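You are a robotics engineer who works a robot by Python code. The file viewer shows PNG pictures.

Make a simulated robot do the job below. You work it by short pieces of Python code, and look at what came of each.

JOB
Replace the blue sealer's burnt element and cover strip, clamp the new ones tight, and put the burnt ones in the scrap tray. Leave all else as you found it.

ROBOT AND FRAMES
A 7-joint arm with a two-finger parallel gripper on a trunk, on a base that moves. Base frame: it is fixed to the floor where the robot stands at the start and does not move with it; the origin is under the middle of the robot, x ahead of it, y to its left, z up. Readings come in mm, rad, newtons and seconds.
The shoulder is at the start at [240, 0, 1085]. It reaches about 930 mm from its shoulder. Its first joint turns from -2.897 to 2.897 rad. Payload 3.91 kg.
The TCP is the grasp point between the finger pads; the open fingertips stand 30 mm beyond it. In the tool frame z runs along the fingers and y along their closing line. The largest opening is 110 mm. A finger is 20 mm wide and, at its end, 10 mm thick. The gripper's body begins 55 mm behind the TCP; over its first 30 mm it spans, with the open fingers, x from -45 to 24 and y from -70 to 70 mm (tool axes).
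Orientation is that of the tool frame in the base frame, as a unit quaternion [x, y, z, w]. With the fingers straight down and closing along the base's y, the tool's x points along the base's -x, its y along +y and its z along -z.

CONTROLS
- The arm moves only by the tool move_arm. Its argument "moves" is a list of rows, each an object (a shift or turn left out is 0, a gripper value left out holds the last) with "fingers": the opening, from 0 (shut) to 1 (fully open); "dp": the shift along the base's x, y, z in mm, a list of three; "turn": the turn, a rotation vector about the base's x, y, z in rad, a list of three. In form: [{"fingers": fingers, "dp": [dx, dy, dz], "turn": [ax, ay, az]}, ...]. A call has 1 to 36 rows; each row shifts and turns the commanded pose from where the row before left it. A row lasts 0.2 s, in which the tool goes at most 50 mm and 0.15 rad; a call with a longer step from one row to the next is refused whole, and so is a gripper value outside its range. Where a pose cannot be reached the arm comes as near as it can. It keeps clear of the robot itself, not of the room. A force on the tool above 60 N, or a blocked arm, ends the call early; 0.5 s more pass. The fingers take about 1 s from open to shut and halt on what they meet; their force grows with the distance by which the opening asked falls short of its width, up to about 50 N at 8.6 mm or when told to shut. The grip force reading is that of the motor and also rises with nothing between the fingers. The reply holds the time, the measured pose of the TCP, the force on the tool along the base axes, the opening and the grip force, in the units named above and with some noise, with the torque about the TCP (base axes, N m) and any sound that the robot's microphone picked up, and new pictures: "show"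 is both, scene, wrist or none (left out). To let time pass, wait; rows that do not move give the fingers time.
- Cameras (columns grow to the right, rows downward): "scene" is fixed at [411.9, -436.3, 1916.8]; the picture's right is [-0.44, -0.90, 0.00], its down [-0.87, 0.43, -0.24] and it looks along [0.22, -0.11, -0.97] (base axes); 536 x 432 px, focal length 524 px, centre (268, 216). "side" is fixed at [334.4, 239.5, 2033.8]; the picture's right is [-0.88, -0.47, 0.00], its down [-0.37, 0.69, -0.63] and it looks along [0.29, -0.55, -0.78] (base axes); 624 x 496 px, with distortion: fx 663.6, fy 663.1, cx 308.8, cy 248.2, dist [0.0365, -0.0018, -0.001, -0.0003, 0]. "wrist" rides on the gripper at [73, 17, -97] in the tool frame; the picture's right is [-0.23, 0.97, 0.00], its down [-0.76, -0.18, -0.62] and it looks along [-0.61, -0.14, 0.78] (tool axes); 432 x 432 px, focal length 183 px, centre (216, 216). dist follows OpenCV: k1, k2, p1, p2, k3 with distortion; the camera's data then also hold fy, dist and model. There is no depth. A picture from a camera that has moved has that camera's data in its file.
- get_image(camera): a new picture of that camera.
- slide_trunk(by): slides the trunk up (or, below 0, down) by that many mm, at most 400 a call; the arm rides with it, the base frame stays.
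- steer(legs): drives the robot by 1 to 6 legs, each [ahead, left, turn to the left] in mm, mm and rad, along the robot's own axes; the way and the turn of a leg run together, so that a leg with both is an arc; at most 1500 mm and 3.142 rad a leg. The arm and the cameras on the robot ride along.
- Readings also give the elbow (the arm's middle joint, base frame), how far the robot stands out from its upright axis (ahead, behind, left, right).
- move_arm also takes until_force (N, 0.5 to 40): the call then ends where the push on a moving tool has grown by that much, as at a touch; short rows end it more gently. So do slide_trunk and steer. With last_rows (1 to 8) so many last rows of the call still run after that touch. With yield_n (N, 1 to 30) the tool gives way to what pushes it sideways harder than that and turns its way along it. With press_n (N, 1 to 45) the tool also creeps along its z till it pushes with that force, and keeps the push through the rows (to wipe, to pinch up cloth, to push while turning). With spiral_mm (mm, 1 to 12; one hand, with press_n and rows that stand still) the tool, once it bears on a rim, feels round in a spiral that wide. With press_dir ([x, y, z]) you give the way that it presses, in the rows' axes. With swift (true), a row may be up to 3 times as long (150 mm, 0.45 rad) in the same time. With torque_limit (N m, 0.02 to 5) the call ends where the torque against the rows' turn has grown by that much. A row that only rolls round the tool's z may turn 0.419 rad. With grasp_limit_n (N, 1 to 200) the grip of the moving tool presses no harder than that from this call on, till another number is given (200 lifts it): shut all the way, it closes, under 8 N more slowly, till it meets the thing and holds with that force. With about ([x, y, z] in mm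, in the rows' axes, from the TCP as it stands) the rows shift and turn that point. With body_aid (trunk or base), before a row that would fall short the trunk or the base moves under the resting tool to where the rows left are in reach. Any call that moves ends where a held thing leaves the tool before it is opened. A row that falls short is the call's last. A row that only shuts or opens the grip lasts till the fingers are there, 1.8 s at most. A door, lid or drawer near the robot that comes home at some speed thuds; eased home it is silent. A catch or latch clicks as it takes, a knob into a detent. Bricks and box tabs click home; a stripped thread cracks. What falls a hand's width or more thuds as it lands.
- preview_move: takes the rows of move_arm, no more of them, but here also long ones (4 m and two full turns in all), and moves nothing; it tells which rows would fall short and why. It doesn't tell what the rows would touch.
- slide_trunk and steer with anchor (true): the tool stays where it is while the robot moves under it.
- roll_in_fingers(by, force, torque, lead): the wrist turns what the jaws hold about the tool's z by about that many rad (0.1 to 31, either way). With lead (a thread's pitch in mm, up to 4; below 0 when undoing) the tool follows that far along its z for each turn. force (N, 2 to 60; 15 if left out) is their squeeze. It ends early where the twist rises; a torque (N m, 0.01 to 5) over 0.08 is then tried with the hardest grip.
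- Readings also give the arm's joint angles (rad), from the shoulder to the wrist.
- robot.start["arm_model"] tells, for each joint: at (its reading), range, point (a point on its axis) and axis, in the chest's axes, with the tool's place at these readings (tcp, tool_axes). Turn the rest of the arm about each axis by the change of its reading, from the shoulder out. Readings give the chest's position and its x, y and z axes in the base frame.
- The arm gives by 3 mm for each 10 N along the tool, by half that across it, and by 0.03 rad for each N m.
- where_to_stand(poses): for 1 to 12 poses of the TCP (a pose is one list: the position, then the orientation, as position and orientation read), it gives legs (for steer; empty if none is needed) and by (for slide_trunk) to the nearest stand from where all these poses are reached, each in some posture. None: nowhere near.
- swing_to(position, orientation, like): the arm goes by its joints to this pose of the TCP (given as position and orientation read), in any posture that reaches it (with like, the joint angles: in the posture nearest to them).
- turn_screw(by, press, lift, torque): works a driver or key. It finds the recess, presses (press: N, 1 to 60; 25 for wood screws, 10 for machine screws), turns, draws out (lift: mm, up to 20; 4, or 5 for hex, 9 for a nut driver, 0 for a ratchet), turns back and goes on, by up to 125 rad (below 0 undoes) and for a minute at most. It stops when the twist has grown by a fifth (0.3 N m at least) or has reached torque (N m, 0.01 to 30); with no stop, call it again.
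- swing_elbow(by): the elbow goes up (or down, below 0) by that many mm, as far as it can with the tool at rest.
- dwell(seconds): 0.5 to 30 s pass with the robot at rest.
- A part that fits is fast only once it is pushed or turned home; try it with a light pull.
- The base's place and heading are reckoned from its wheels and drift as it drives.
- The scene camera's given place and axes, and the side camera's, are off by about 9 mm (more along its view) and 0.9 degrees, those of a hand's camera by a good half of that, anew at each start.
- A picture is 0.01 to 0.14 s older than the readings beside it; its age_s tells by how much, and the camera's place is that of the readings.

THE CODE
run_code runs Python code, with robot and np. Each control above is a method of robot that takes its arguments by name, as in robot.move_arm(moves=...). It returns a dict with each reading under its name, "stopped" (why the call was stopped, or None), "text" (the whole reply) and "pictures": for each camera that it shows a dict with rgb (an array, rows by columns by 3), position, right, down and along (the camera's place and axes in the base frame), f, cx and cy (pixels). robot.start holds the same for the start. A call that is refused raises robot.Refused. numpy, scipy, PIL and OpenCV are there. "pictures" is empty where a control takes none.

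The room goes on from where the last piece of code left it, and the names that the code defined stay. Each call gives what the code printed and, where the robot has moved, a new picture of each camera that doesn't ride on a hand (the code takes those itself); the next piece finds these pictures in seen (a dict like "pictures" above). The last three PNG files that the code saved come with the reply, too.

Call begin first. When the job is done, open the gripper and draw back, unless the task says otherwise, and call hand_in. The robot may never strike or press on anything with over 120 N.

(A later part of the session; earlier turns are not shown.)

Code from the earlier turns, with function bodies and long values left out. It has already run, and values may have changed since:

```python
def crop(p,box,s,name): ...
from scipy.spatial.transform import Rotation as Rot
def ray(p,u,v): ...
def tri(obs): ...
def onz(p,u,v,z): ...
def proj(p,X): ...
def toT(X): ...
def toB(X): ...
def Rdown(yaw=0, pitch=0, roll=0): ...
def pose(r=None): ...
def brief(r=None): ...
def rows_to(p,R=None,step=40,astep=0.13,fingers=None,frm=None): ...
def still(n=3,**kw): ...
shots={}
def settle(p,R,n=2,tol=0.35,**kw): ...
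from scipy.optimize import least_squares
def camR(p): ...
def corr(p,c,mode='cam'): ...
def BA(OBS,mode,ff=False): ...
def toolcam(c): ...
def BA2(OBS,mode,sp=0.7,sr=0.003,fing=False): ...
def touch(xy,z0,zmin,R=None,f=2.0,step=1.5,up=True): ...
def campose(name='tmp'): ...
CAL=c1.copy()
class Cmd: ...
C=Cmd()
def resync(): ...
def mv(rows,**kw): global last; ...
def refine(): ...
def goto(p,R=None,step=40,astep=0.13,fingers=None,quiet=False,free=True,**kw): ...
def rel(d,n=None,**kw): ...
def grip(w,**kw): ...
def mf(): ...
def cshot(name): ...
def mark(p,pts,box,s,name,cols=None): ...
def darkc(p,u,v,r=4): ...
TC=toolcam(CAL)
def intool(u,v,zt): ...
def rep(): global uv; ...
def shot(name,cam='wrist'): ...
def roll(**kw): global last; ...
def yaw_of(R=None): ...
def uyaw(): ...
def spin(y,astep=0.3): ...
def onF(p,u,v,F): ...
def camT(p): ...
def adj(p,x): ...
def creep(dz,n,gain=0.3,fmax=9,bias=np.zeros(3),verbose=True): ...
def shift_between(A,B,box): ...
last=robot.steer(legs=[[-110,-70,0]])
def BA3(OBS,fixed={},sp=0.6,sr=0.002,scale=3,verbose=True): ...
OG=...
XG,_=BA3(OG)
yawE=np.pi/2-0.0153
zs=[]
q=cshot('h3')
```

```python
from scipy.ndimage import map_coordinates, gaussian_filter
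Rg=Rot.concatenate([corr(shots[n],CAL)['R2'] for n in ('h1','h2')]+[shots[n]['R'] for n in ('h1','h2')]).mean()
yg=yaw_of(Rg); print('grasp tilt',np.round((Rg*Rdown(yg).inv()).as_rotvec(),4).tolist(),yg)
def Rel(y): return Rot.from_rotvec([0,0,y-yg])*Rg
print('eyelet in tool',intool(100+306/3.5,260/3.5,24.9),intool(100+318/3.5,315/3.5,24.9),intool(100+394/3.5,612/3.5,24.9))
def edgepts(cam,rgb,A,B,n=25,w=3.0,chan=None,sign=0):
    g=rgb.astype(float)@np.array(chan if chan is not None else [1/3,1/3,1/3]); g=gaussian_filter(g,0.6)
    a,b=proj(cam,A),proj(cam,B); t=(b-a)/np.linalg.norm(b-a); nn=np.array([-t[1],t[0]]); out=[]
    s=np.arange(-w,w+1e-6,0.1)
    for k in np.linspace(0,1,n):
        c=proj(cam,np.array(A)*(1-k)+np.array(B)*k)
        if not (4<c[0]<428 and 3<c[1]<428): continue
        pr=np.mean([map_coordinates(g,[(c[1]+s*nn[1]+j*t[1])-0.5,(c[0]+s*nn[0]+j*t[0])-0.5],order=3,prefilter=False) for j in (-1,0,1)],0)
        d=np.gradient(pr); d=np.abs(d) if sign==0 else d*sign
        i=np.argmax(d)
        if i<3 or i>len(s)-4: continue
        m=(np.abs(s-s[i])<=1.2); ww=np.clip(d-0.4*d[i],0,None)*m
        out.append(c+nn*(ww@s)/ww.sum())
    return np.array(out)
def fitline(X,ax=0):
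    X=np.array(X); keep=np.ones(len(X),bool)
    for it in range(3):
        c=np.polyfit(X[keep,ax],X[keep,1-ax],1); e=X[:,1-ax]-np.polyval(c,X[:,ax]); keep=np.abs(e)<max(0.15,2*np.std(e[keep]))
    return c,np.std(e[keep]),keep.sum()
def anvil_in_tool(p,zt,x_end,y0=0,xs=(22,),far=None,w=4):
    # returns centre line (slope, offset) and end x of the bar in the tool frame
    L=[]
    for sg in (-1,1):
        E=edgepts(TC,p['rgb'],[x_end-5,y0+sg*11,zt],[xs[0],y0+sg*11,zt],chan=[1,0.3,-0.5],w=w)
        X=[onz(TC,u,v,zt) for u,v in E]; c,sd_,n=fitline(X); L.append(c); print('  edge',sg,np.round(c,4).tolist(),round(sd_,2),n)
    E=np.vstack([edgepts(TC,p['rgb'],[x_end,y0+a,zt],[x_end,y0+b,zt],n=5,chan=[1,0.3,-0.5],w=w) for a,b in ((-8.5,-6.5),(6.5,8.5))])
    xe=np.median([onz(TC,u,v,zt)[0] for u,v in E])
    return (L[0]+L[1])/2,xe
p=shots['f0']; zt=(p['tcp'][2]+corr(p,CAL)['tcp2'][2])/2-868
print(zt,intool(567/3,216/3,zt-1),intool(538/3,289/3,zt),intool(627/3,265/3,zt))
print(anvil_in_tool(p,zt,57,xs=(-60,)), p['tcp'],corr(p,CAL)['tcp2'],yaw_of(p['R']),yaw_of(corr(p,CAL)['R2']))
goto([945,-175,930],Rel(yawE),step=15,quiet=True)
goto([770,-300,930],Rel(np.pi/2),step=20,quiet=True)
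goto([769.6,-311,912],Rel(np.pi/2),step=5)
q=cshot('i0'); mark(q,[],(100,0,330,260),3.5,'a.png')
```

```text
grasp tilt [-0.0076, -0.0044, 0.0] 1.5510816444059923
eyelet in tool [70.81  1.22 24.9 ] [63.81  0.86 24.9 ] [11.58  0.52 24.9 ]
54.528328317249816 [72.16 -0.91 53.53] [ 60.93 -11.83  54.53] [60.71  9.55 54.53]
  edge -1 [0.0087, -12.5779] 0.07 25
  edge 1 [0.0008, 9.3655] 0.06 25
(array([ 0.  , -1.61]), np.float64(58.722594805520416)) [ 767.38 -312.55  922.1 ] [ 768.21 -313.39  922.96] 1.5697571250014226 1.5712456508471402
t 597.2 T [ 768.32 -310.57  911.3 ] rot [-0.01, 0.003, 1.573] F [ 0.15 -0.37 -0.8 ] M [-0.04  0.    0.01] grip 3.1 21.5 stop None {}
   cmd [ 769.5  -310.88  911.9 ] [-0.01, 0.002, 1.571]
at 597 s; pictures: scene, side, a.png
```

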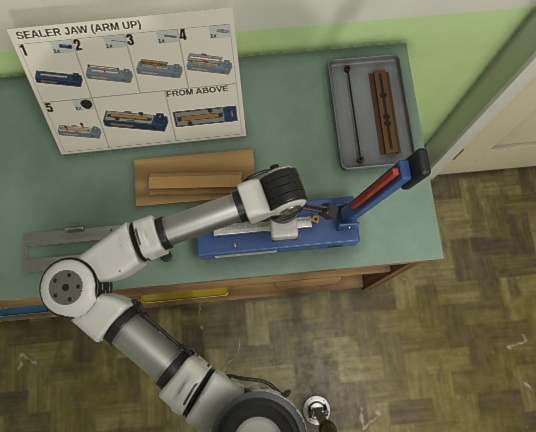

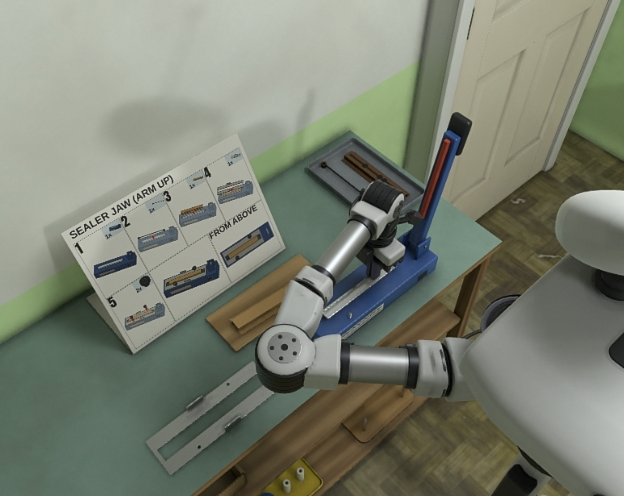

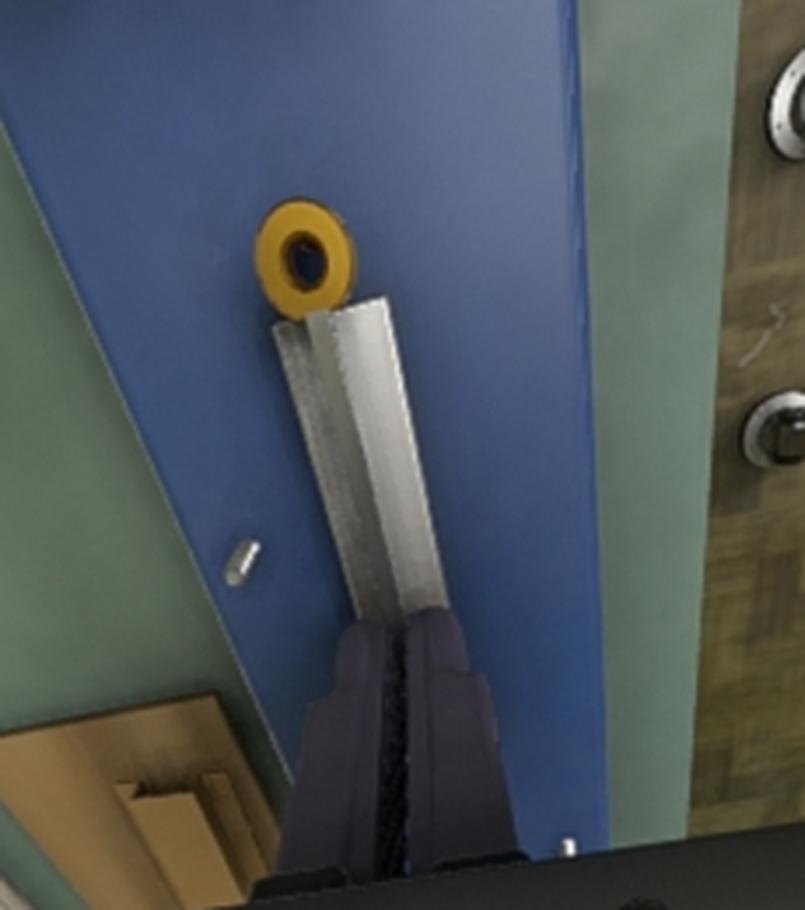

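```python
def ribbon_in_tool(p,zt,x0=62,x1=14,chan=[1,0.3,-0.5],y0=0.7):
    L=[]
    for sg in (-1,1):
        E=edgepts(TC,p['rgb'],[x0,y0+sg*2,zt],[x1,y0+sg*2,zt],chan=chan,w=2.2,n=30)
        X=[onz(TC,u,v,zt) for u,v in E]; c,sd_,n=fitline(X); L.append(c); print('  rib edge',sg,np.round(c,4).tolist(),round(sd_,2),n)
    return (L[0]+L[1])/2
def eyelet_in_tool(p,zt,c0=(70.8,1.1),rad=7.5):
    g=gaussian_filter(p['rgb'].astype(float)@np.array([1,0.3,-1.0]),0.6); c=np.array(c0,float)
    for it in range(2):
        pts_=[]
        for a in np.linspace(-2.5,2.5,30):
            d=np.array([np.cos(a),np.sin(a)]); s=np.arange(rad-2,rad+2,0.05)
            uv_=np.array([proj(TC,[*(c+d*k),zt]) for k in s]); pr=map_coordinates(g,[uv_[:,1]-0.5,uv_[:,0]-0.5],order=3,prefilter=False)
            dd=-np.gradient(pr); i=np.argmax(dd); pts_.append(c+d*s[i])
        pts_=np.array(pts_); s=least_squares(lambda x:np.linalg.norm(pts_-x[:2],axis=1)-x[2],[*c,rad],loss='soft_l1',f_scale=0.2); c=s.x[:2]
    return s.x
p=shots['i0']; zt=(p['tcp'][2]+corr(p,CAL)['tcp2'][2])/2-868
c,xe=anvil_in_tool(p,zt,59.5,xs=(8,)); print('anvil',np.round(c,4).tolist(),xe, p['tcp'],corr(p,CAL)['tcp2'])
print('eyelet',eyelet_in_tool(p,24.9))
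for n in ('h1',): print(n,np.round(ribbon_in_tool(shots[n],24.9,62,-55,chan=[-1,0,1]),4).tolist())
for n in ('h2','h3'): print(n,np.round(ribbon_in_tool(shots[n],24.9,chan=[-1,0,1]),4).tolist())
b=shot('sd','side'); crop(b,(295,280,365,340),12,'b.png')
goto([748,-311,925],Rel(np.pi/2),step=10,quiet=True); q=cshot('i1'); mark(q,[],(150,40,260,200),6,'a.png')
print('i1',np.round(ribbon_in_tool(shots['i1'],24.9),4).tolist(),eyelet_in_tool(shots['i1'],24.9))
```

```text
edge -1 [0.014, -10.9746] 0.06 25
  edge 1 [0.0022, 11.2258] 0.03 25
anvil [0.0081, 0.1256] 59.55413129865528 [ 768.32 -310.57  911.3 ] [ 769.88 -310.19  911.72]
eyelet [70.44  0.85  7.28]
  rib edge -1 [-0.0005, -2.1422] 0.08 25
  rib edge 1 [-0.0045, 2.1484] 0.09 19
h1 [-0.0025, 0.0031]
  rib edge -1 [0.0002, -1.679] 0.13 30
  rib edge 1 [0.0169, 1.9558] 0.11 30
h2 [0.0085, 0.1384]
  rib edge -1 [0.0038, -1.6863] 0.05 26
  rib edge 1 [0.0179, 1.9164] 0.07 30
h3 [0.0108, 0.115]
  rib edge -1 [0.0041, -1.591] 0.02 27
  rib edge 1 [0.0119, 2.2521] 0.08 26
i1 [0.008, 0.3306] [70.47  0.87  7.28]
at 599 s; pictures: scene, side, b.png, a.png
```

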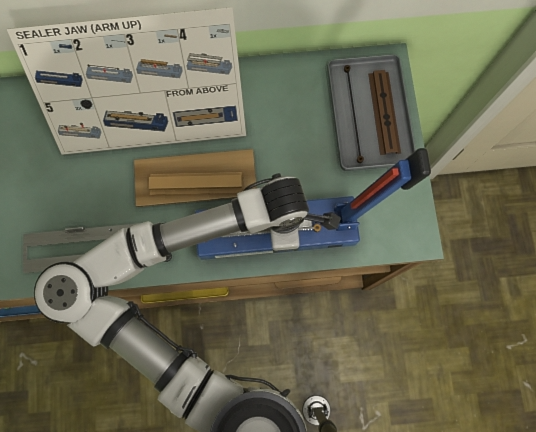

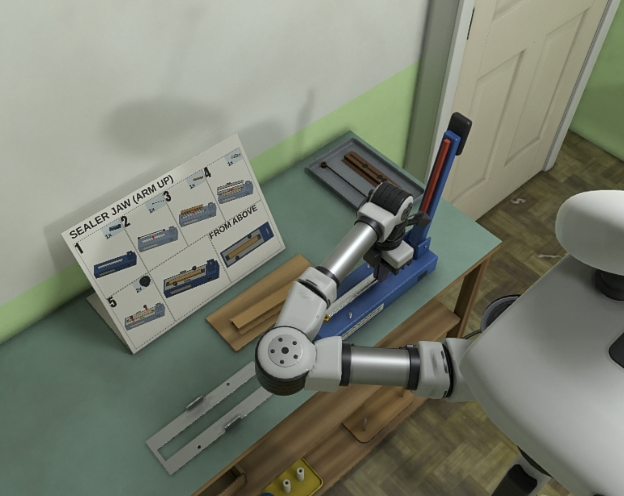

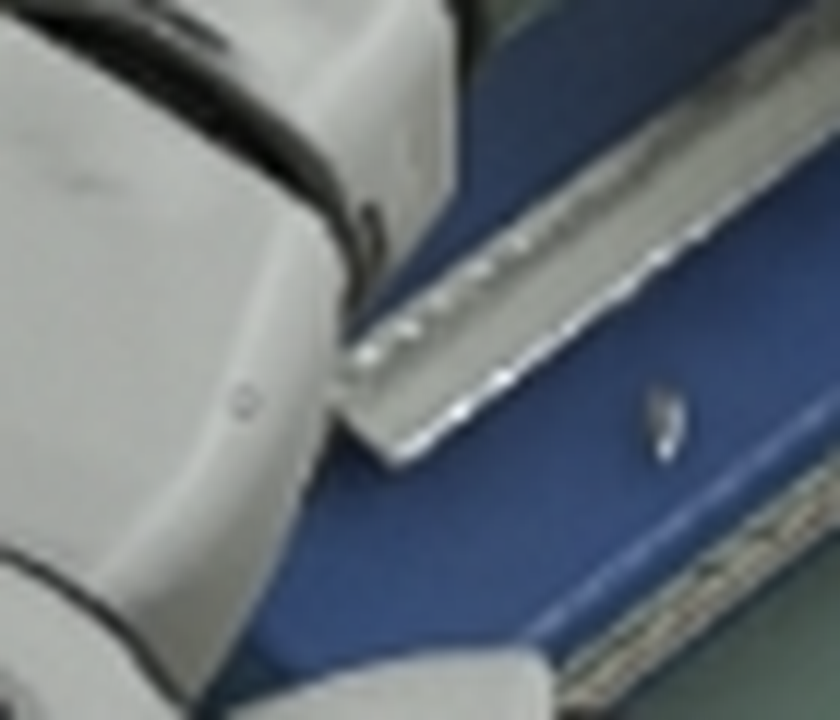

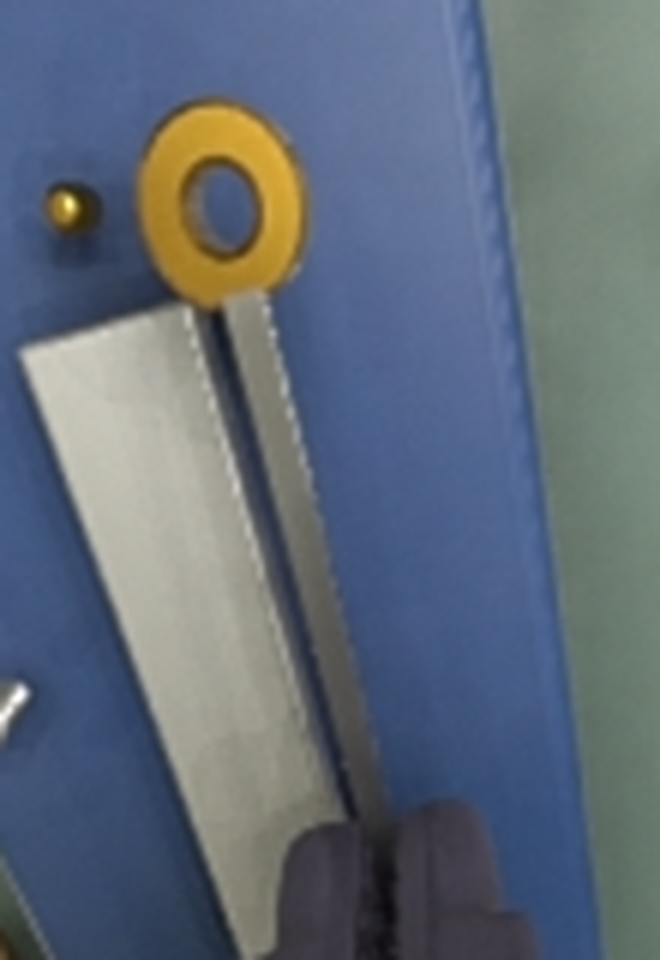

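```python
goto([769.6,-311.3,918],Rel(np.pi/2),step=10,quiet=True)
print(toT(last['elbow'])); last=robot.swing_elbow(by=-90); print(toT(last['elbow']),last['stopped']); brief()
EY=np.array([70.45,0.86]); ESL=0.0085
def el_err(name='tmp',verbose=True):
    q=cshot(name); p=shots[name]; zt=(p['tcp'][2]+q['tcp2'][2])/2-868
    import io,contextlib
    with contextlib.redirect_stdout(io.StringIO()): c,xe=anvil_in_tool(p,zt,59.3,xs=(8 if zt>36 else 14,))
    e=eyelet_in_tool(p,24.9)
    pin=np.array([xe+11.5,np.polyval(c,xe+11.5)])
    near=pin-e[:2]; far=np.polyval(c,xe+11.5-225)-(e[1]-225*ESL)
    if verbose: print('z',round(zt+868,1),'eyelet',e,'pin-eyelet (tool)',near,'far dy',round(far,2),'slope',round(c[0],4),'F',toT(last.get('mean force',last['contact_force'])),'M',toT(last['ft_torque']))
    return near,far,c[0]-ESL
goto([769.6,-311.3,908],Rel(np.pi/2),step=3,until_force=2); el_err('i2')
mark(corr(shots['i2'],CAL),[],(150,40,260,200),6,'a.png')
b=shot('sd','side'); crop(b,(295,280,365,340),12,'b.png')
```

```text
[ 647.97   29.39 1093.2 ]
[ 656.31   17.52 1017.5 ] None
t 601.3 T [ 769.69 -311.32  917.5 ] rot [-0.009, -0.002, 1.57] F [ 0.06  0.13 -0.2 ] M [0.01 0.01 0.  ] grip 3.1 21.7 stop None {}
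t 603.1 T [ 769.6  -310.82  906.1 ] rot [-0.009, 0.001, 1.57] F [ 1.02  0.4  -0.5 ] M [-0.03  0.01  0.01] grip 3.1 21.1 stop None {}
   cmd [ 769.66 -311.25  907.82] [-0.009, 0.002, 1.571]
Traceback (most recent call last):
  File "code55", line 14, in <module>
    goto([769.6,-311.3,908],Rel(np.pi/2),step=3,until_force=2); el_err('i2')
                                                                ~~~~~~^^^^^^
  File "code55", line 8, in el_err
    with contextlib.redirect_stdout(io.StringIO()): c,xe=anvil_in_tool(p,zt,59.3,xs=(8 if zt>36 else 14,))
                                                         ~~~~~~~~~~~~~^^^^^^^^^^^^^^^^^^^^^^^^^^^^^^^^^^^^
  File "code53", line 32, in anvil_in_tool
    E=np.vstack([edgepts(TC,p['rgb'],[x_end,y0+a,zt],[x_end,y0+b,zt],n=5,chan=[1,0.3,-0.5],w=w) for a,b in ((-8.5,-6.5),(6.5,8.5))])
ValueError: all the input array dimensions except for the concatenation axis must match exactly, but along dimension 1, the array at index 0 has size 2 and the array at index 1 has size 0
at 603 s; pictures: scene, side
```

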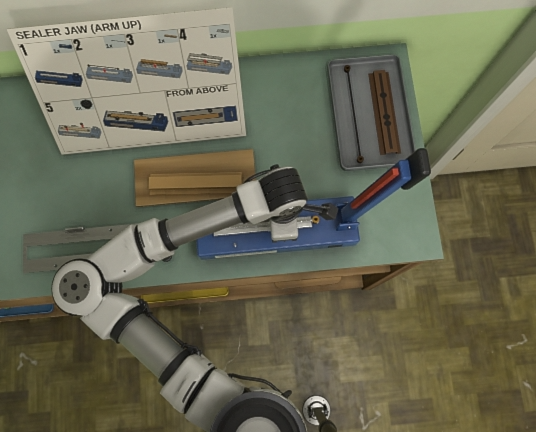

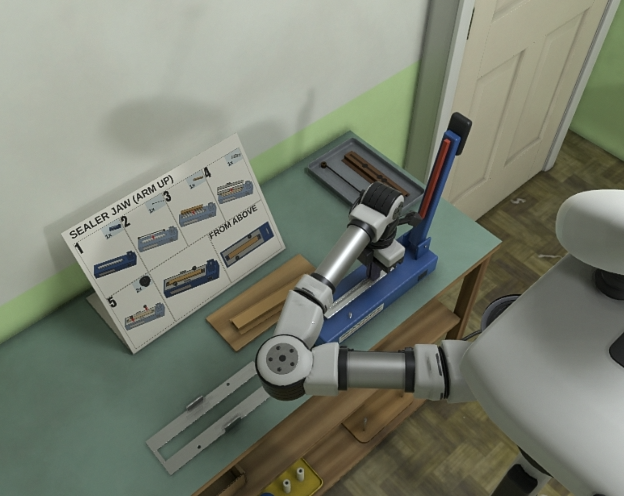

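```python
def anvil_in_tool(p,zt,x_end,y0=0,xs=(22,),far=None,w=4):
    L=[]
    for sg in (-1,1):
        E=edgepts(TC,p['rgb'],[x_end-5,y0+sg*11,zt],[xs[0],y0+sg*11,zt],chan=[1,0.3,-0.5],w=w)
        X=[onz(TC,u,v,zt) for u,v in E]; c,sd_,n=fitline(X); L.append(c); print('  edge',sg,np.round(c,4).tolist(),round(sd_,2),n)
    E=[e for a,b in ((-9.5,-7.5),(7,9.5)) for e in edgepts(TC,p['rgb'],[x_end,y0+a,zt],[x_end,y0+b,zt],n=5,chan=[0.3,0.5,0],w=3)]
    xe=np.median([onz(TC,u,v,zt)[0] for u,v in E]) if len(E) else np.nan
    return (L[0]+L[1])/2,xe
el_err('i2')
mark(corr(shots['i2'],CAL),[],(150,40,260,200),6,'a.png')
```

```text
z 906.6 eyelet [70.42  0.84  7.31] pin-eyelet (tool) [1.39 0.24] far dy 0.49 slope 0.0074 F [ 0.24  0.13 -0.8 ] M [-0.03  0.01  0.01]
at 603 s; pictures: a.png
```

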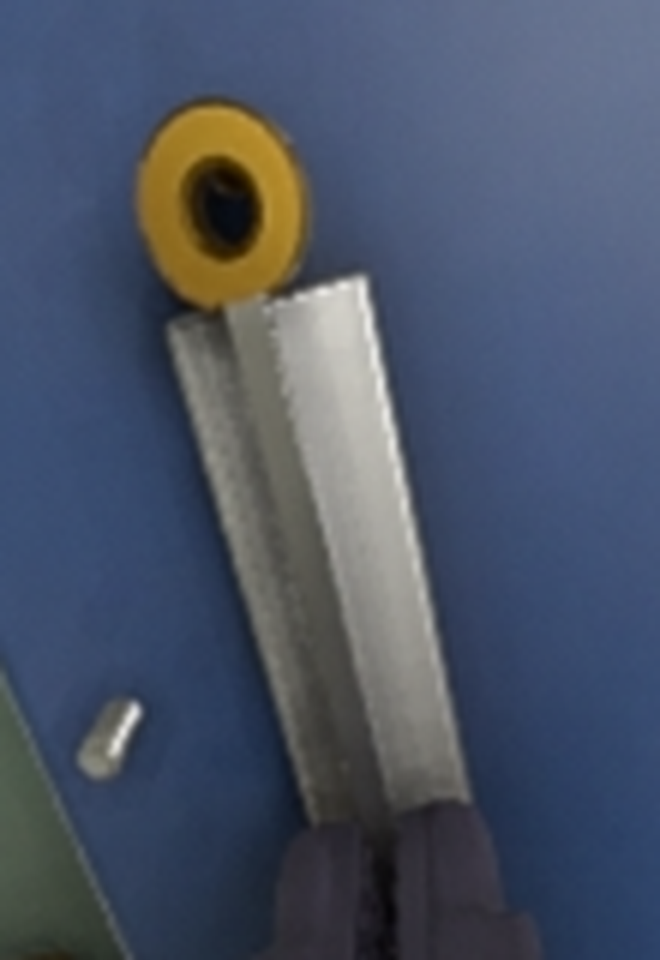

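```python
def zt_of(n,z=868): 
    p=shots[n]; return (p['tcp'][2]+corr(p,CAL)['tcp2'][2])/2-z
z2=zt_of('i2'); print([intool(150+u/6,40+v/6,z2) for u,v in ((167,320),(367,274),(228,212),(225,163))])
z1=zt_of('i1'); print([intool(150+u/6,40+v/6,z1) for u,v in ((65,208),(20,350),(185,305))],intool(150+75/6,40+208/6,z1+9))
def bright(p,box,s,name,gam=0.5):
    im=(255*(p['rgb']/255.)**gam).astype(np.uint8); crop(im,box,s,name)
bright(shots['i2'],(168,52,208,96),20,'a.png'); bright(shots['f0'],(170,55,215,105),18,'b.png'); bright(shots['i0'],(168,52,208,96),20,'c.png')
```

```text
[array([63.45, -9.27, 38.59]), array([62.55, 11.87, 38.59]), array([70.49, -0.28, 38.59]), array([74.13,  0.63, 38.59])]
[array([ 75.17, -20.2 ,  57.3 ]), array([ 63.85, -30.92,  57.3 ]), array([ 63.62, -10.19,  57.3 ])] [ 75.27 -21.16  66.3 ]
at 603 s; pictures: a.png, b.png, c.png
```

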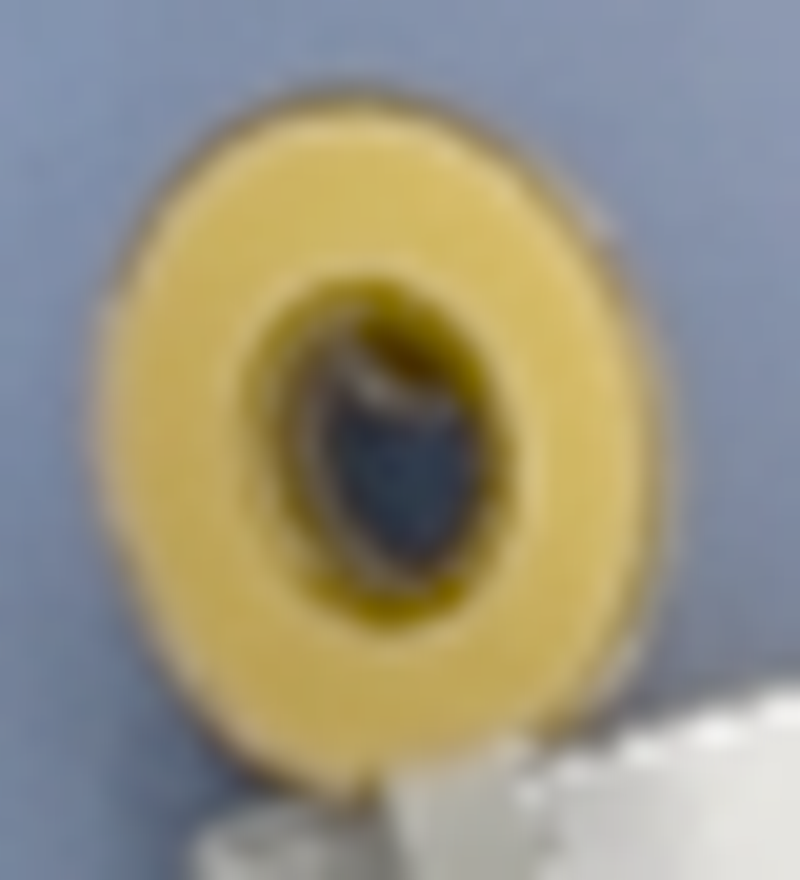

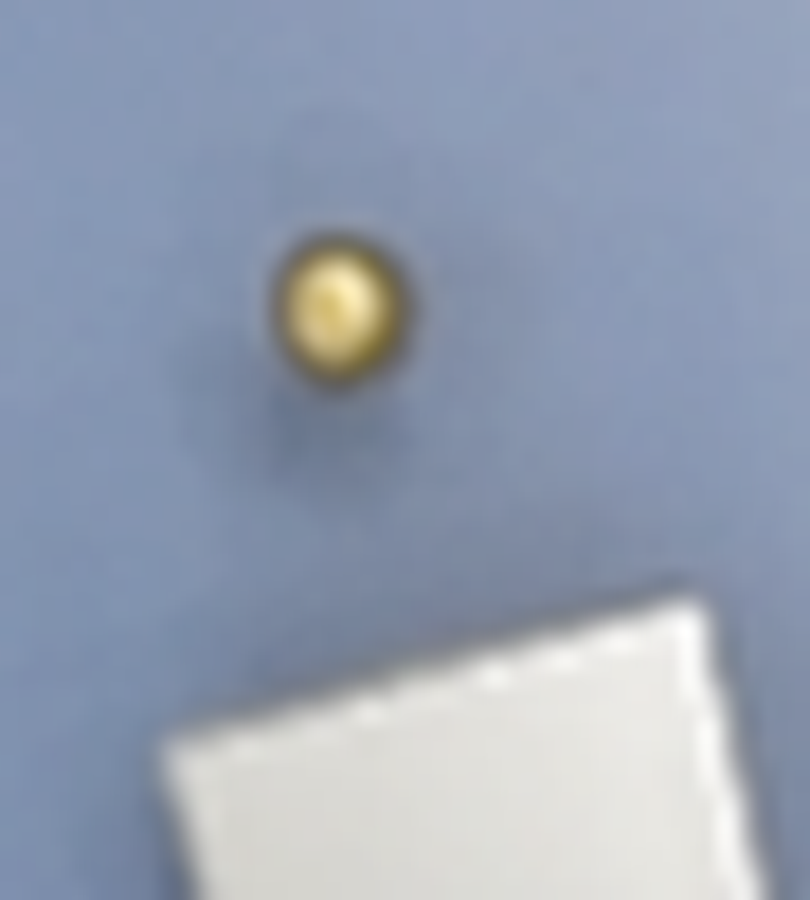

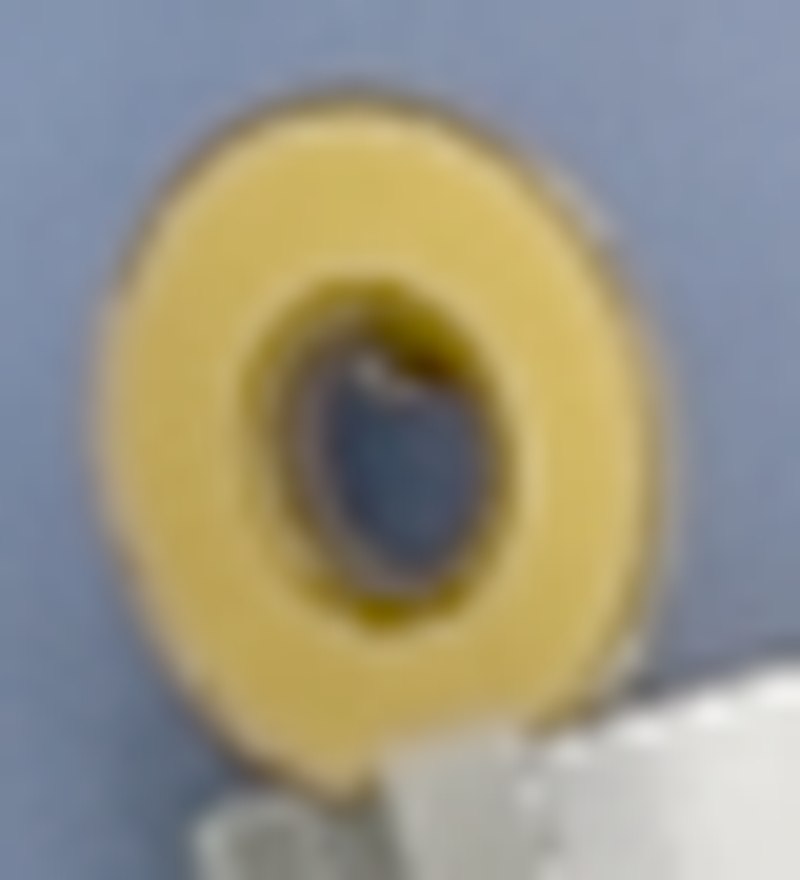

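```python
rel([-0.3,-3.9,0],2); still(3); el_err('i3'); bright(shots['i3'],(165,52,220,110),15,'a.png')
```

```text
z 906.0 eyelet [70.42  0.84  7.31] pin-eyelet (tool) [-0.34 -0.16] far dy -0.12 slope 0.0083 F [-0.14 -0.1  -0.49] M [-0.01 -0.01  0.02]
at 605 s; pictures: scene, side, a.png
```

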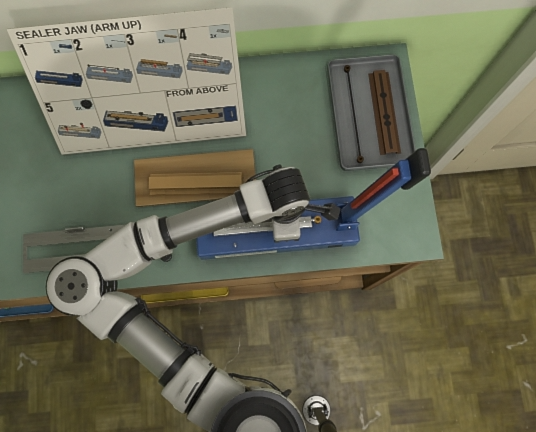

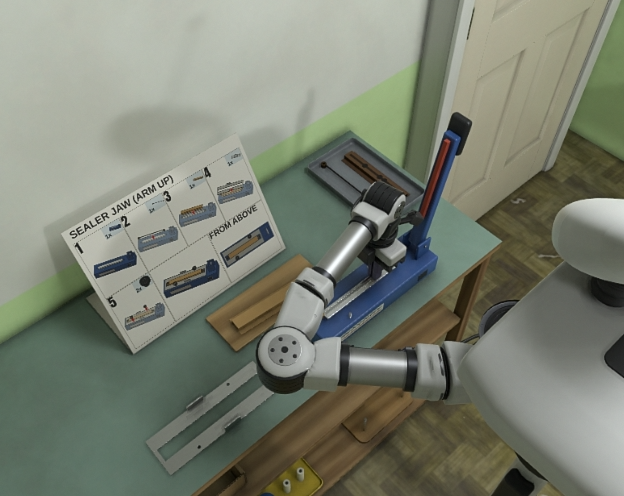

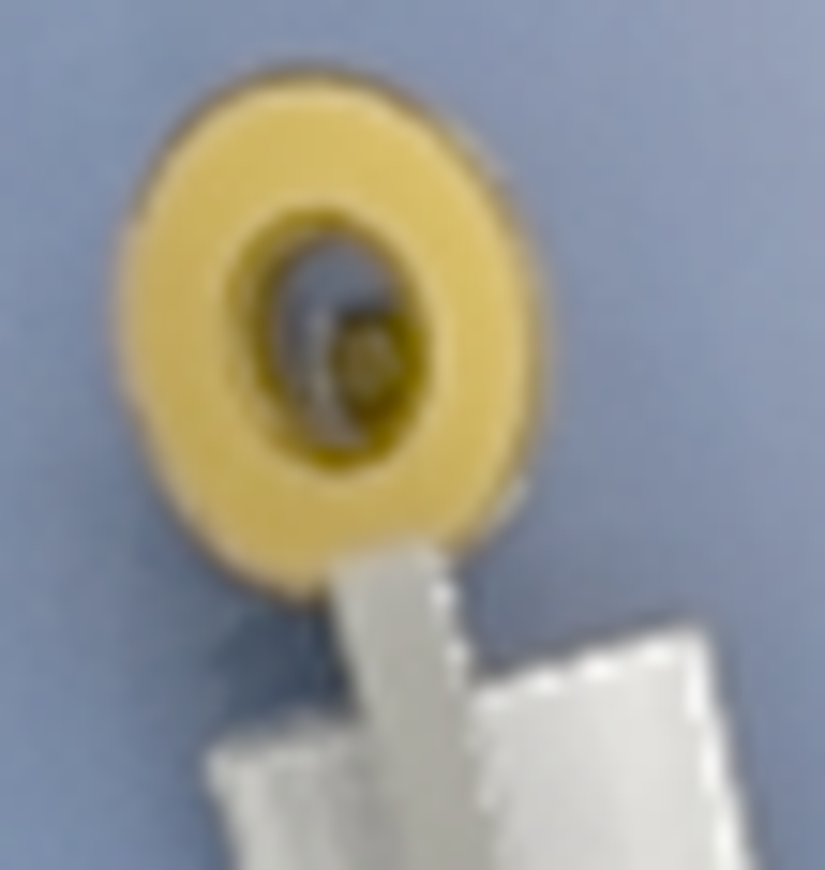

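```python
print(intool(165+368/15,52+362/15,37.5))
for i in range(5):
    mv([{'dp':[0,0,-1.0]}]+[{'dp':[0,0,0]}]*4); near,far,ds=el_err(f'j{i}')
    f=toT(last['mean force'])
    if np.linalg.norm(f-[0,0,-0.3])>1.3 or np.abs(near).max()>1.3 or abs(far)>1.3: break
bright(shots[f'j{i}'],(165,52,220,110),15,'a.png')
```

```text
[69.91  0.61 37.5 ]
z 906.0 eyelet [70.41  0.85  7.31] pin-eyelet (tool) [-0.33 -0.18] far dy 0.15 slope 0.007 F [ 0.   -0.01 -0.41] M [-0.05  0.01  0.  ]
z 906.4 eyelet [70.42  0.85  7.31] pin-eyelet (tool) [-0.5  -0.29] far dy -0.36 slope 0.0088 F [ 0.08 -0.   -0.22] M [ 0.01 -0.03  0.03]
z 905.1 eyelet [70.4   0.85  7.32] pin-eyelet (tool) [-0.49 -0.33] far dy -0.22 slope 0.008 F [-0.26 -0.06 -0.58] M [ 0.    0.   -0.03]
z 905.1 eyelet [70.41  0.85  7.31] pin-eyelet (tool) [-0.49 -0.32] far dy -0.07 slope 0.0074 F [ 0.09 -0.14 -0.41] M [-0.03 -0.01  0.02]
z 903.3 eyelet [70.41  0.82  7.32] pin-eyelet (tool) [-0.83 -0.19] far dy -0.11 slope 0.0082 F [-0.01  1.39  0.41] M [ 0.02 -0.02  0.04]
at 610 s; pictures: scene, side, a.png
```

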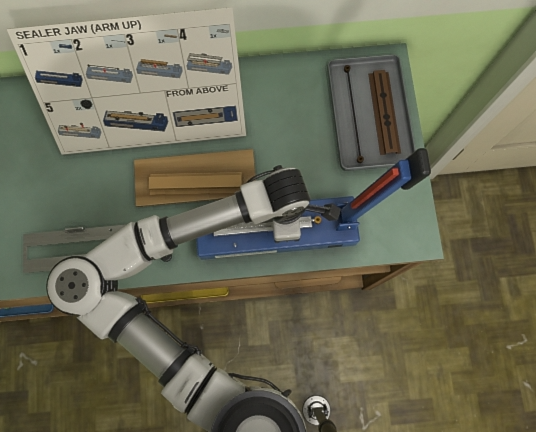

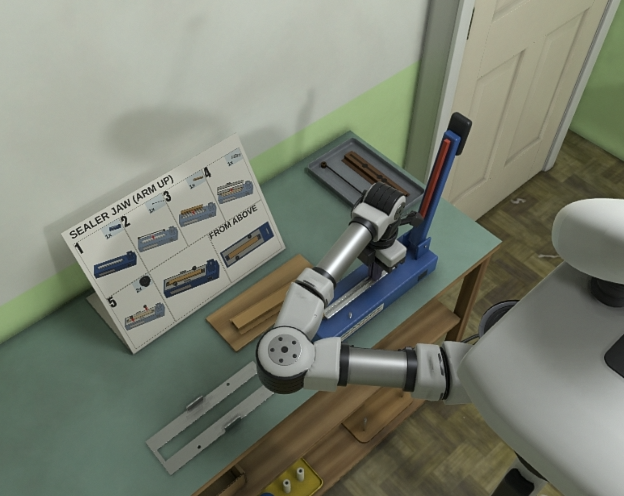

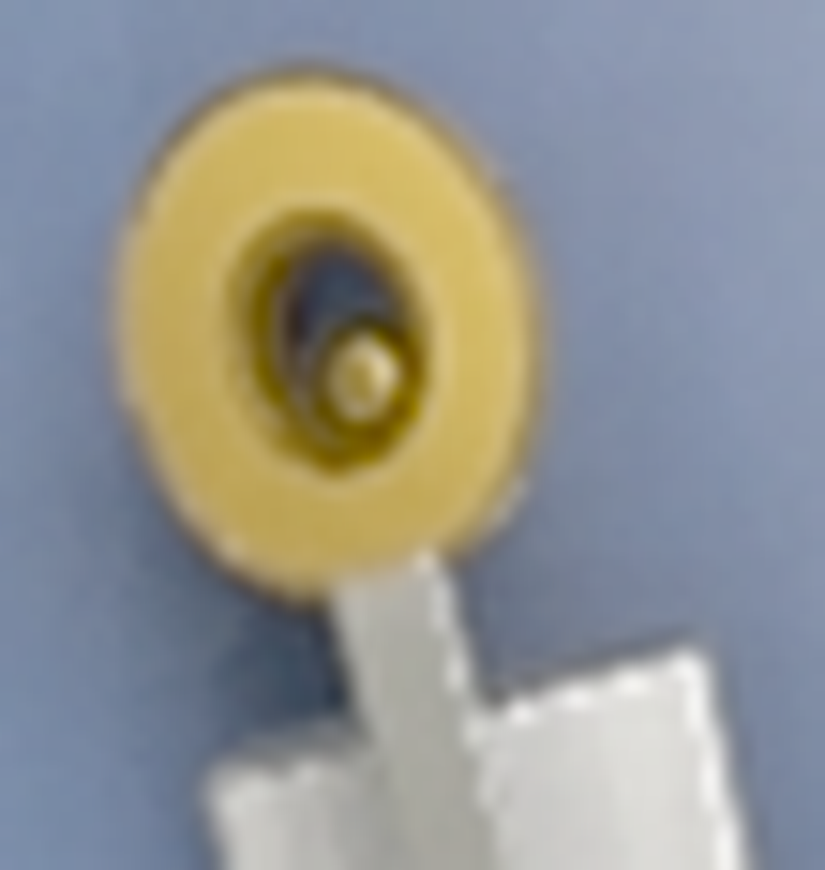

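```python
rel([0.1,1.0,0]); still(4); el_err()
for i in range(8):
    f=toT(last['mean force']); lat=np.where(np.abs(f[:2])>0.7,np.clip(f[:2]*0.4,-0.8,0.8),0)
    mv([{'dp':toB([lat[0],lat[1],-1.0]).tolist()}]+[{'dp':[0,0,0]}]*4); near,far,ds=el_err(f'k{i}')
    f=toT(last['mean force'])
    if f[2]>1.5 or np.abs(f[:2]).max()>3: break
bright(shots[f'k{i}'],(160,52,240,180),7,'a.png',0.7)
b=shot('sd','side'); crop(b,(295,280,365,340),12,'b.png')
```

```text
z 903.1 eyelet [70.4   0.83  7.32] pin-eyelet (tool) [ 0.33 -0.07] far dy -0.06 slope 0.0085 F [-0.14 -0.15 -0.23] M [-0.04  0.    0.02]
z 901.1 eyelet [70.43  0.77  7.33] pin-eyelet (tool) [0.98 0.16] far dy 0.48 slope 0.0071 F [-0.09 -0.87  0.16] M [-0.08 -0.02  0.01]
z 900.7 eyelet [70.43  0.66  7.33] pin-eyelet (tool) [ 0.85 -0.25] far dy 0.08 slope 0.007 F [ 1.51 -1.15  0.27] M [-0.02 -0.08  0.02]
z 899.7 eyelet [70.42  0.65  7.33] pin-eyelet (tool) [ 0.81 -0.28] far dy 0.29 slope 0.006 F [ 0.47 -0.17 -0.16] M [-0.01 -0.02  0.04]
z 897.9 eyelet [70.42  0.65  7.33] pin-eyelet (tool) [-0.08  0.7 ] far dy 0.75 slope 0.0083 F [-0.19  0.18 -0.12] M [ 0.05 -0.01  0.06]
z 897.0 eyelet [70.42  0.66  7.33] pin-eyelet (tool) [-0.05  0.56] far dy 0.82 slope 0.0073 F [ 0.07  0.16 -0.36] M [ 0.02 -0.01  0.02]
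z 896.2 eyelet [70.43  0.68  7.33] pin-eyelet (tool) [-0.05  0.49] far dy 0.98 slope 0.0063 F [-0.08  0.11  0.15] M [-0.02  0.01  0.03]
z 896.2 eyelet [70.43  0.67  7.33] pin-eyelet (tool) [-0.06  0.48] far dy 1.04 slope 0.006 F [-0.12 -0.03 -0.12] M [0.02 0.01 0.01]
z 896.2 eyelet [70.43  0.67  7.33] pin-eyelet (tool) [-0.05  0.47] far dy 1.01 slope 0.0061 F [-0.07  0.23  2.75] M [0.   0.02 0.  ]
at 621 s; pictures: scene, side, a.png, b.png
```

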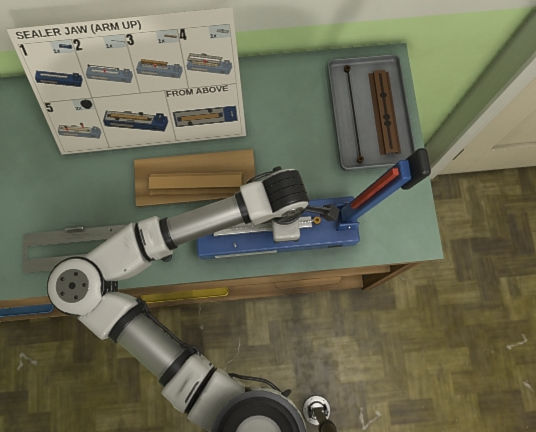

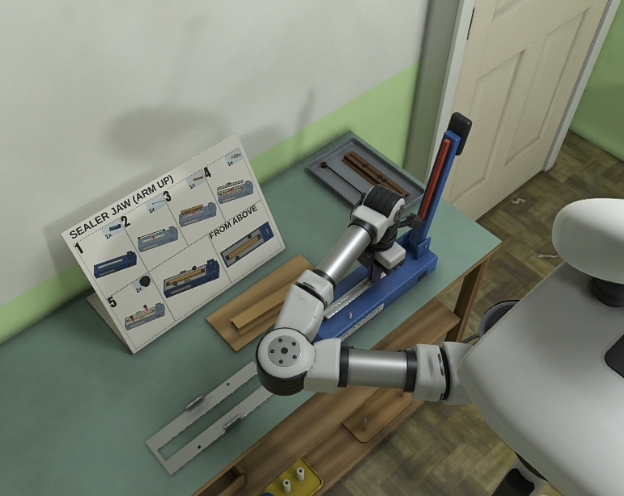

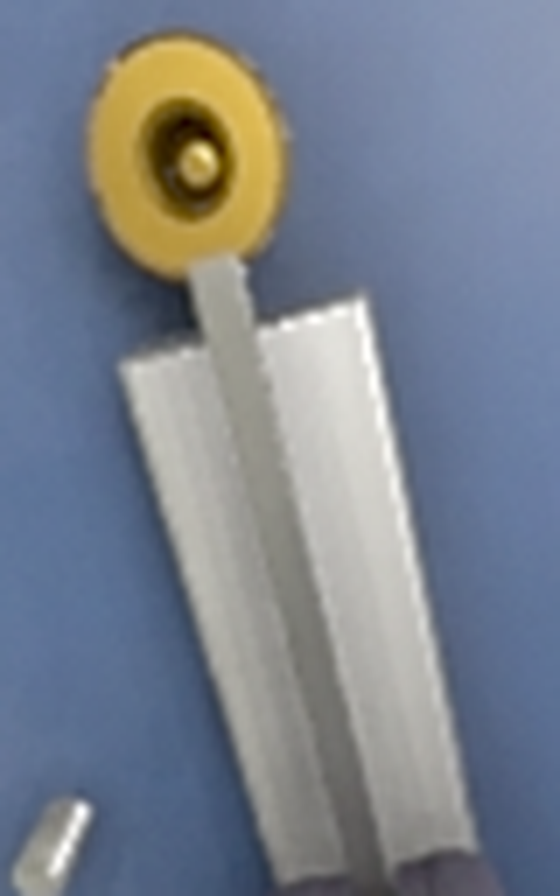

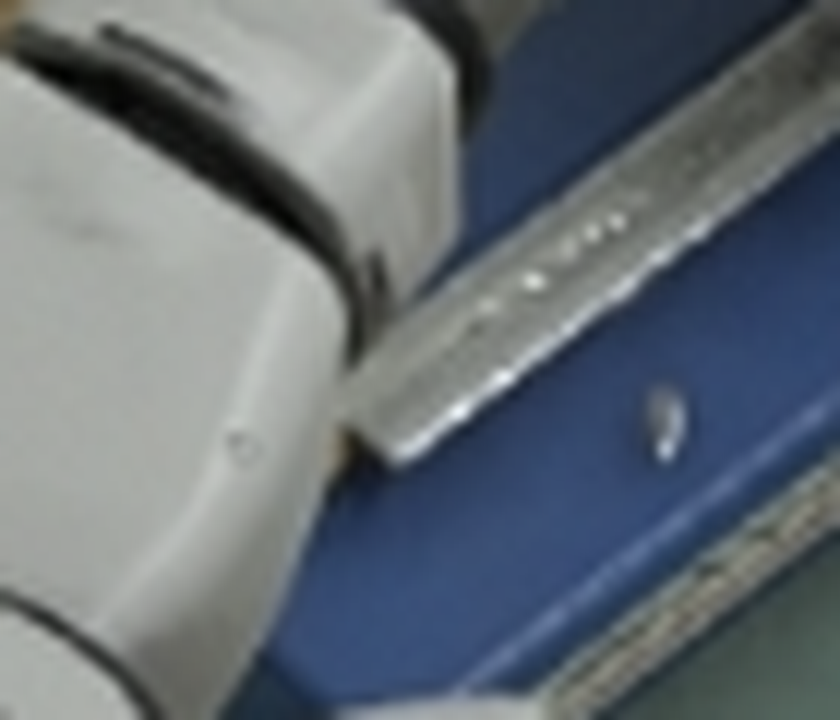

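```python
rel([0,0,1.2]); still(3); print(mf())
grip(14); q=cshot('l0')
goto(C.p+[0,0,35],Rdown(np.pi/2),step=8,quiet=True); grip(110)
goto([780,-275,935],Rdown(0.8),quiet=True); goto([800,-275,925],Rdown(0),quiet=True); q=cshot('l1'); mark(q,[],(0,0,432,290),3,'a.png')
goto([790,-215,915],Rdown(0,0.3),quiet=True); q=cshot('l2'); mark(q,[],(0,0,432,290),3,'b.png')
```

```text
[-0.23  0.04  0.28]
at 634 s; pictures: scene, side, a.png, b.png
```

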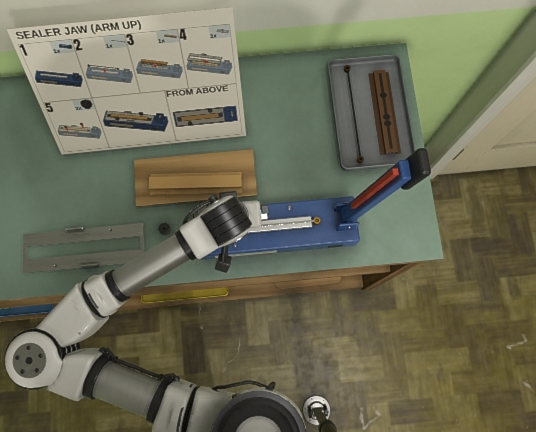

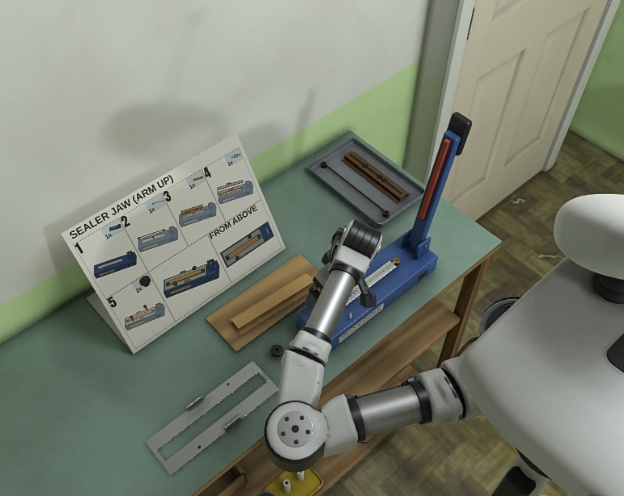

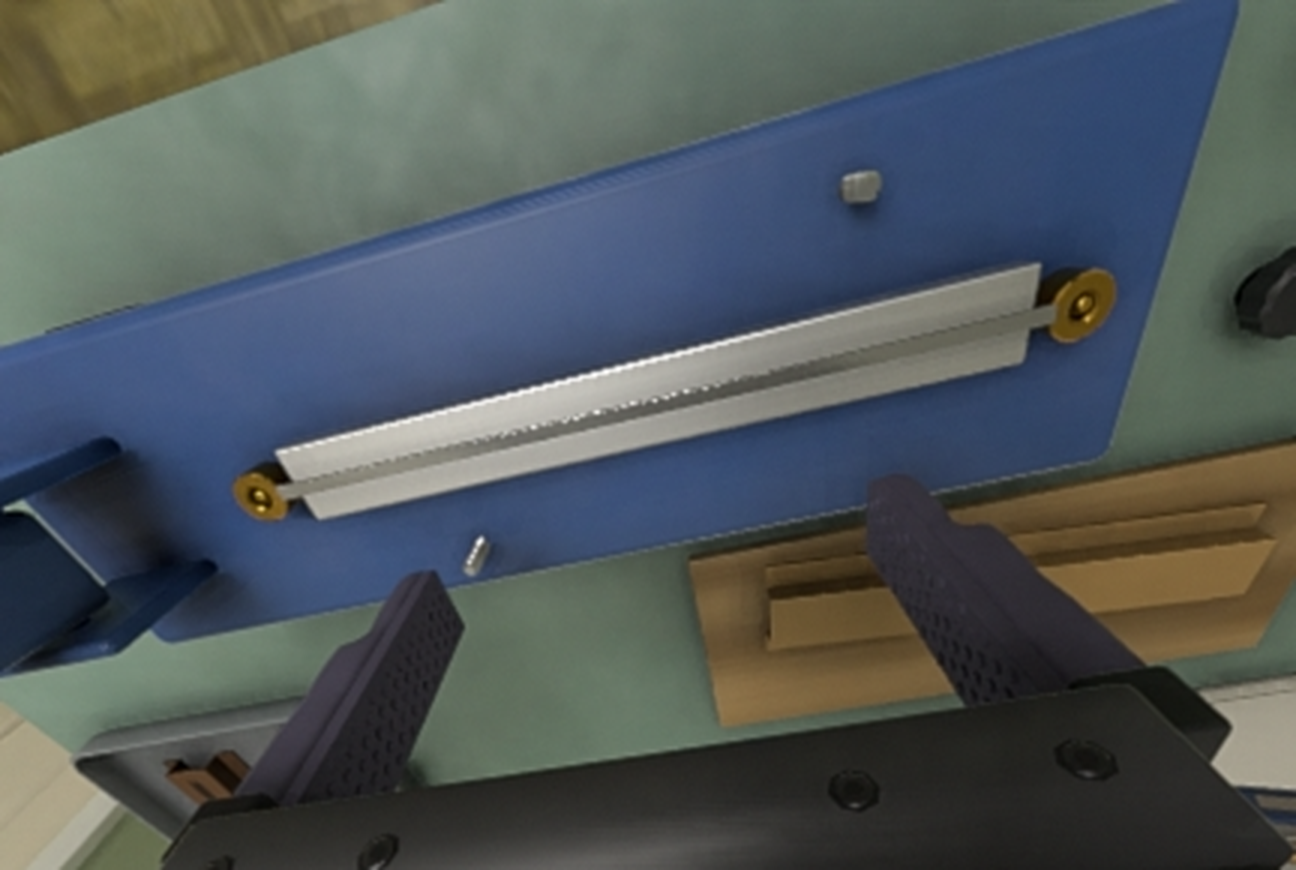

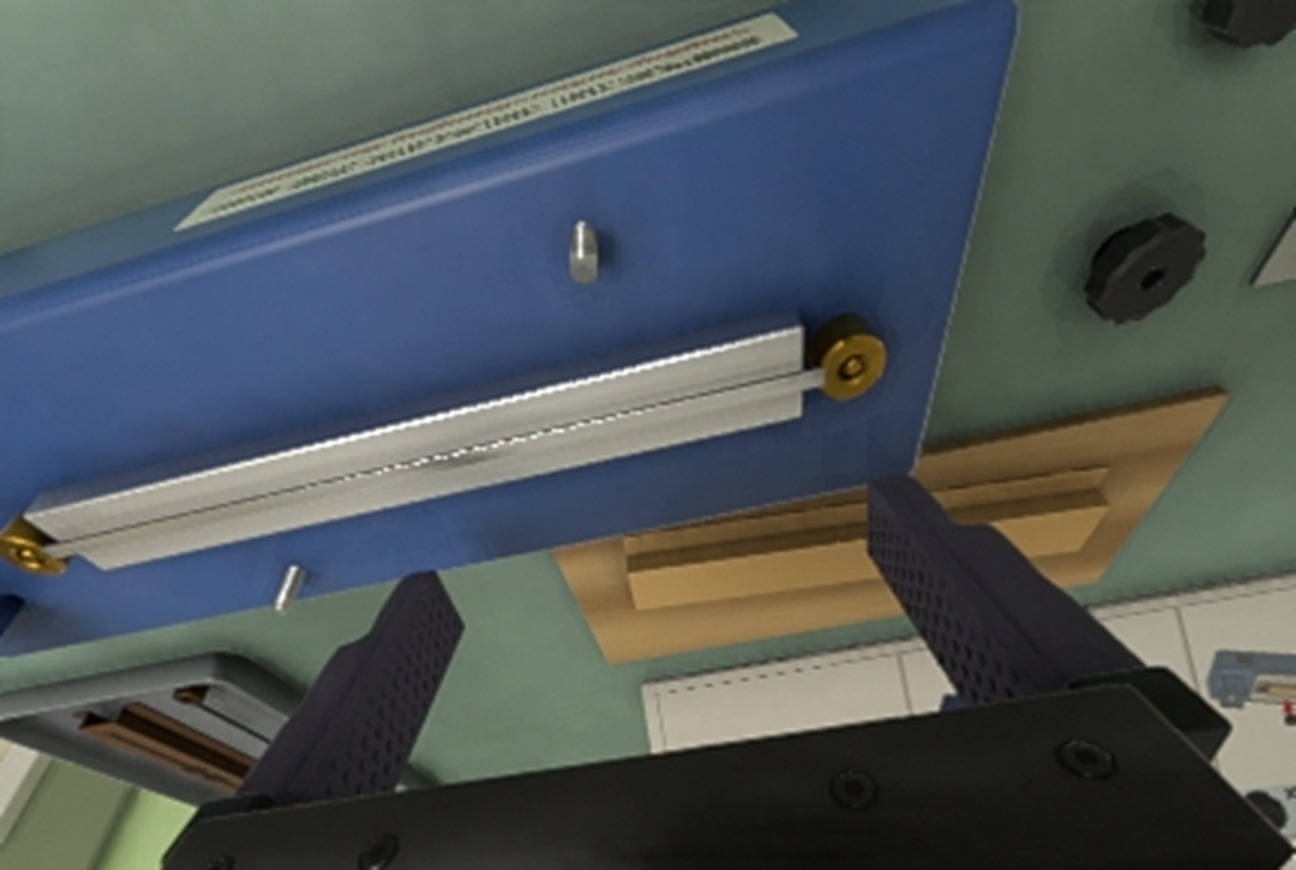

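```python
OL={'l1':dict(pinL=(1083,305),pinR=(260,497),aFL=(1040,264),aBL=(1024,362),aFR=(274,450),aBR=(319,520)),
'f1':dict(pinL=(1089,294),pinR=(256,493),aFL=(1046,254),aBL=(1029,353),aFR=(270,447),aBR=(315,518)),
'l2':dict(pinL=(852,367),aFL=(803,327),aBL=(801,416),aFR=(25,518),aBR=(107,571)),
'f0':dict(pinR=(567,216),aBR=(538,289),aFR=(627,265))}
XL,_=BA3(OL)
grip(42)
yawC=np.pi/2-0.0772; dC=np.array([np.sin(0.0772),np.cos(0.0772),0]); cC=np.array([892.9,-133.9,0])-26*dC
goto([820,-200,940],Rdown(0.4),quiet=True)
goto(cC+[0,0,900],Rdown(yawC),quiet=True); goto(cC+[0,0,860],Rdown(yawC),step=15)
q=cshot('m0'); mark(q,[XG[k] for k in ('tFR','tBR','fFR','fBR')],(100,0,330,260),3.5,'a.png')
```

```text
rms px 0.10440693855380542
[[ 0.13  0.1  -0.5   0.07 -0.25  0.47]
 [-0.2   0.27 -0.04  0.67  0.2  -0.45]
 [-0.48 -0.32  0.43 -0.82  0.27 -1.02]
 [ 0.54 -0.05  0.12 -0.12 -0.34  0.39]]
aBL [ 782.14 -170.46  865.37]
aBR [ 780.57 -373.87  866.81]
aFL [ 760.98 -170.1   864.35]
aFR [ 758.88 -373.64  867.04]
pinL [ 771.59 -159.37  866.39]
pinR [ 769.48 -385.16  868.48]
t 644.2 T [ 891.87 -159.22  859.4 ] rot [0.001, 0.005, 1.49] F [ 0.22 -0.02 -0.2 ] M [0.02 0.02 0.  ] grip 41.7 0.0 stop None {}
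   cmd [ 891.06 -159.79  859.98] [0.0, 0.001, 1.493]
at 644 s; pictures: scene, side, a.png
```

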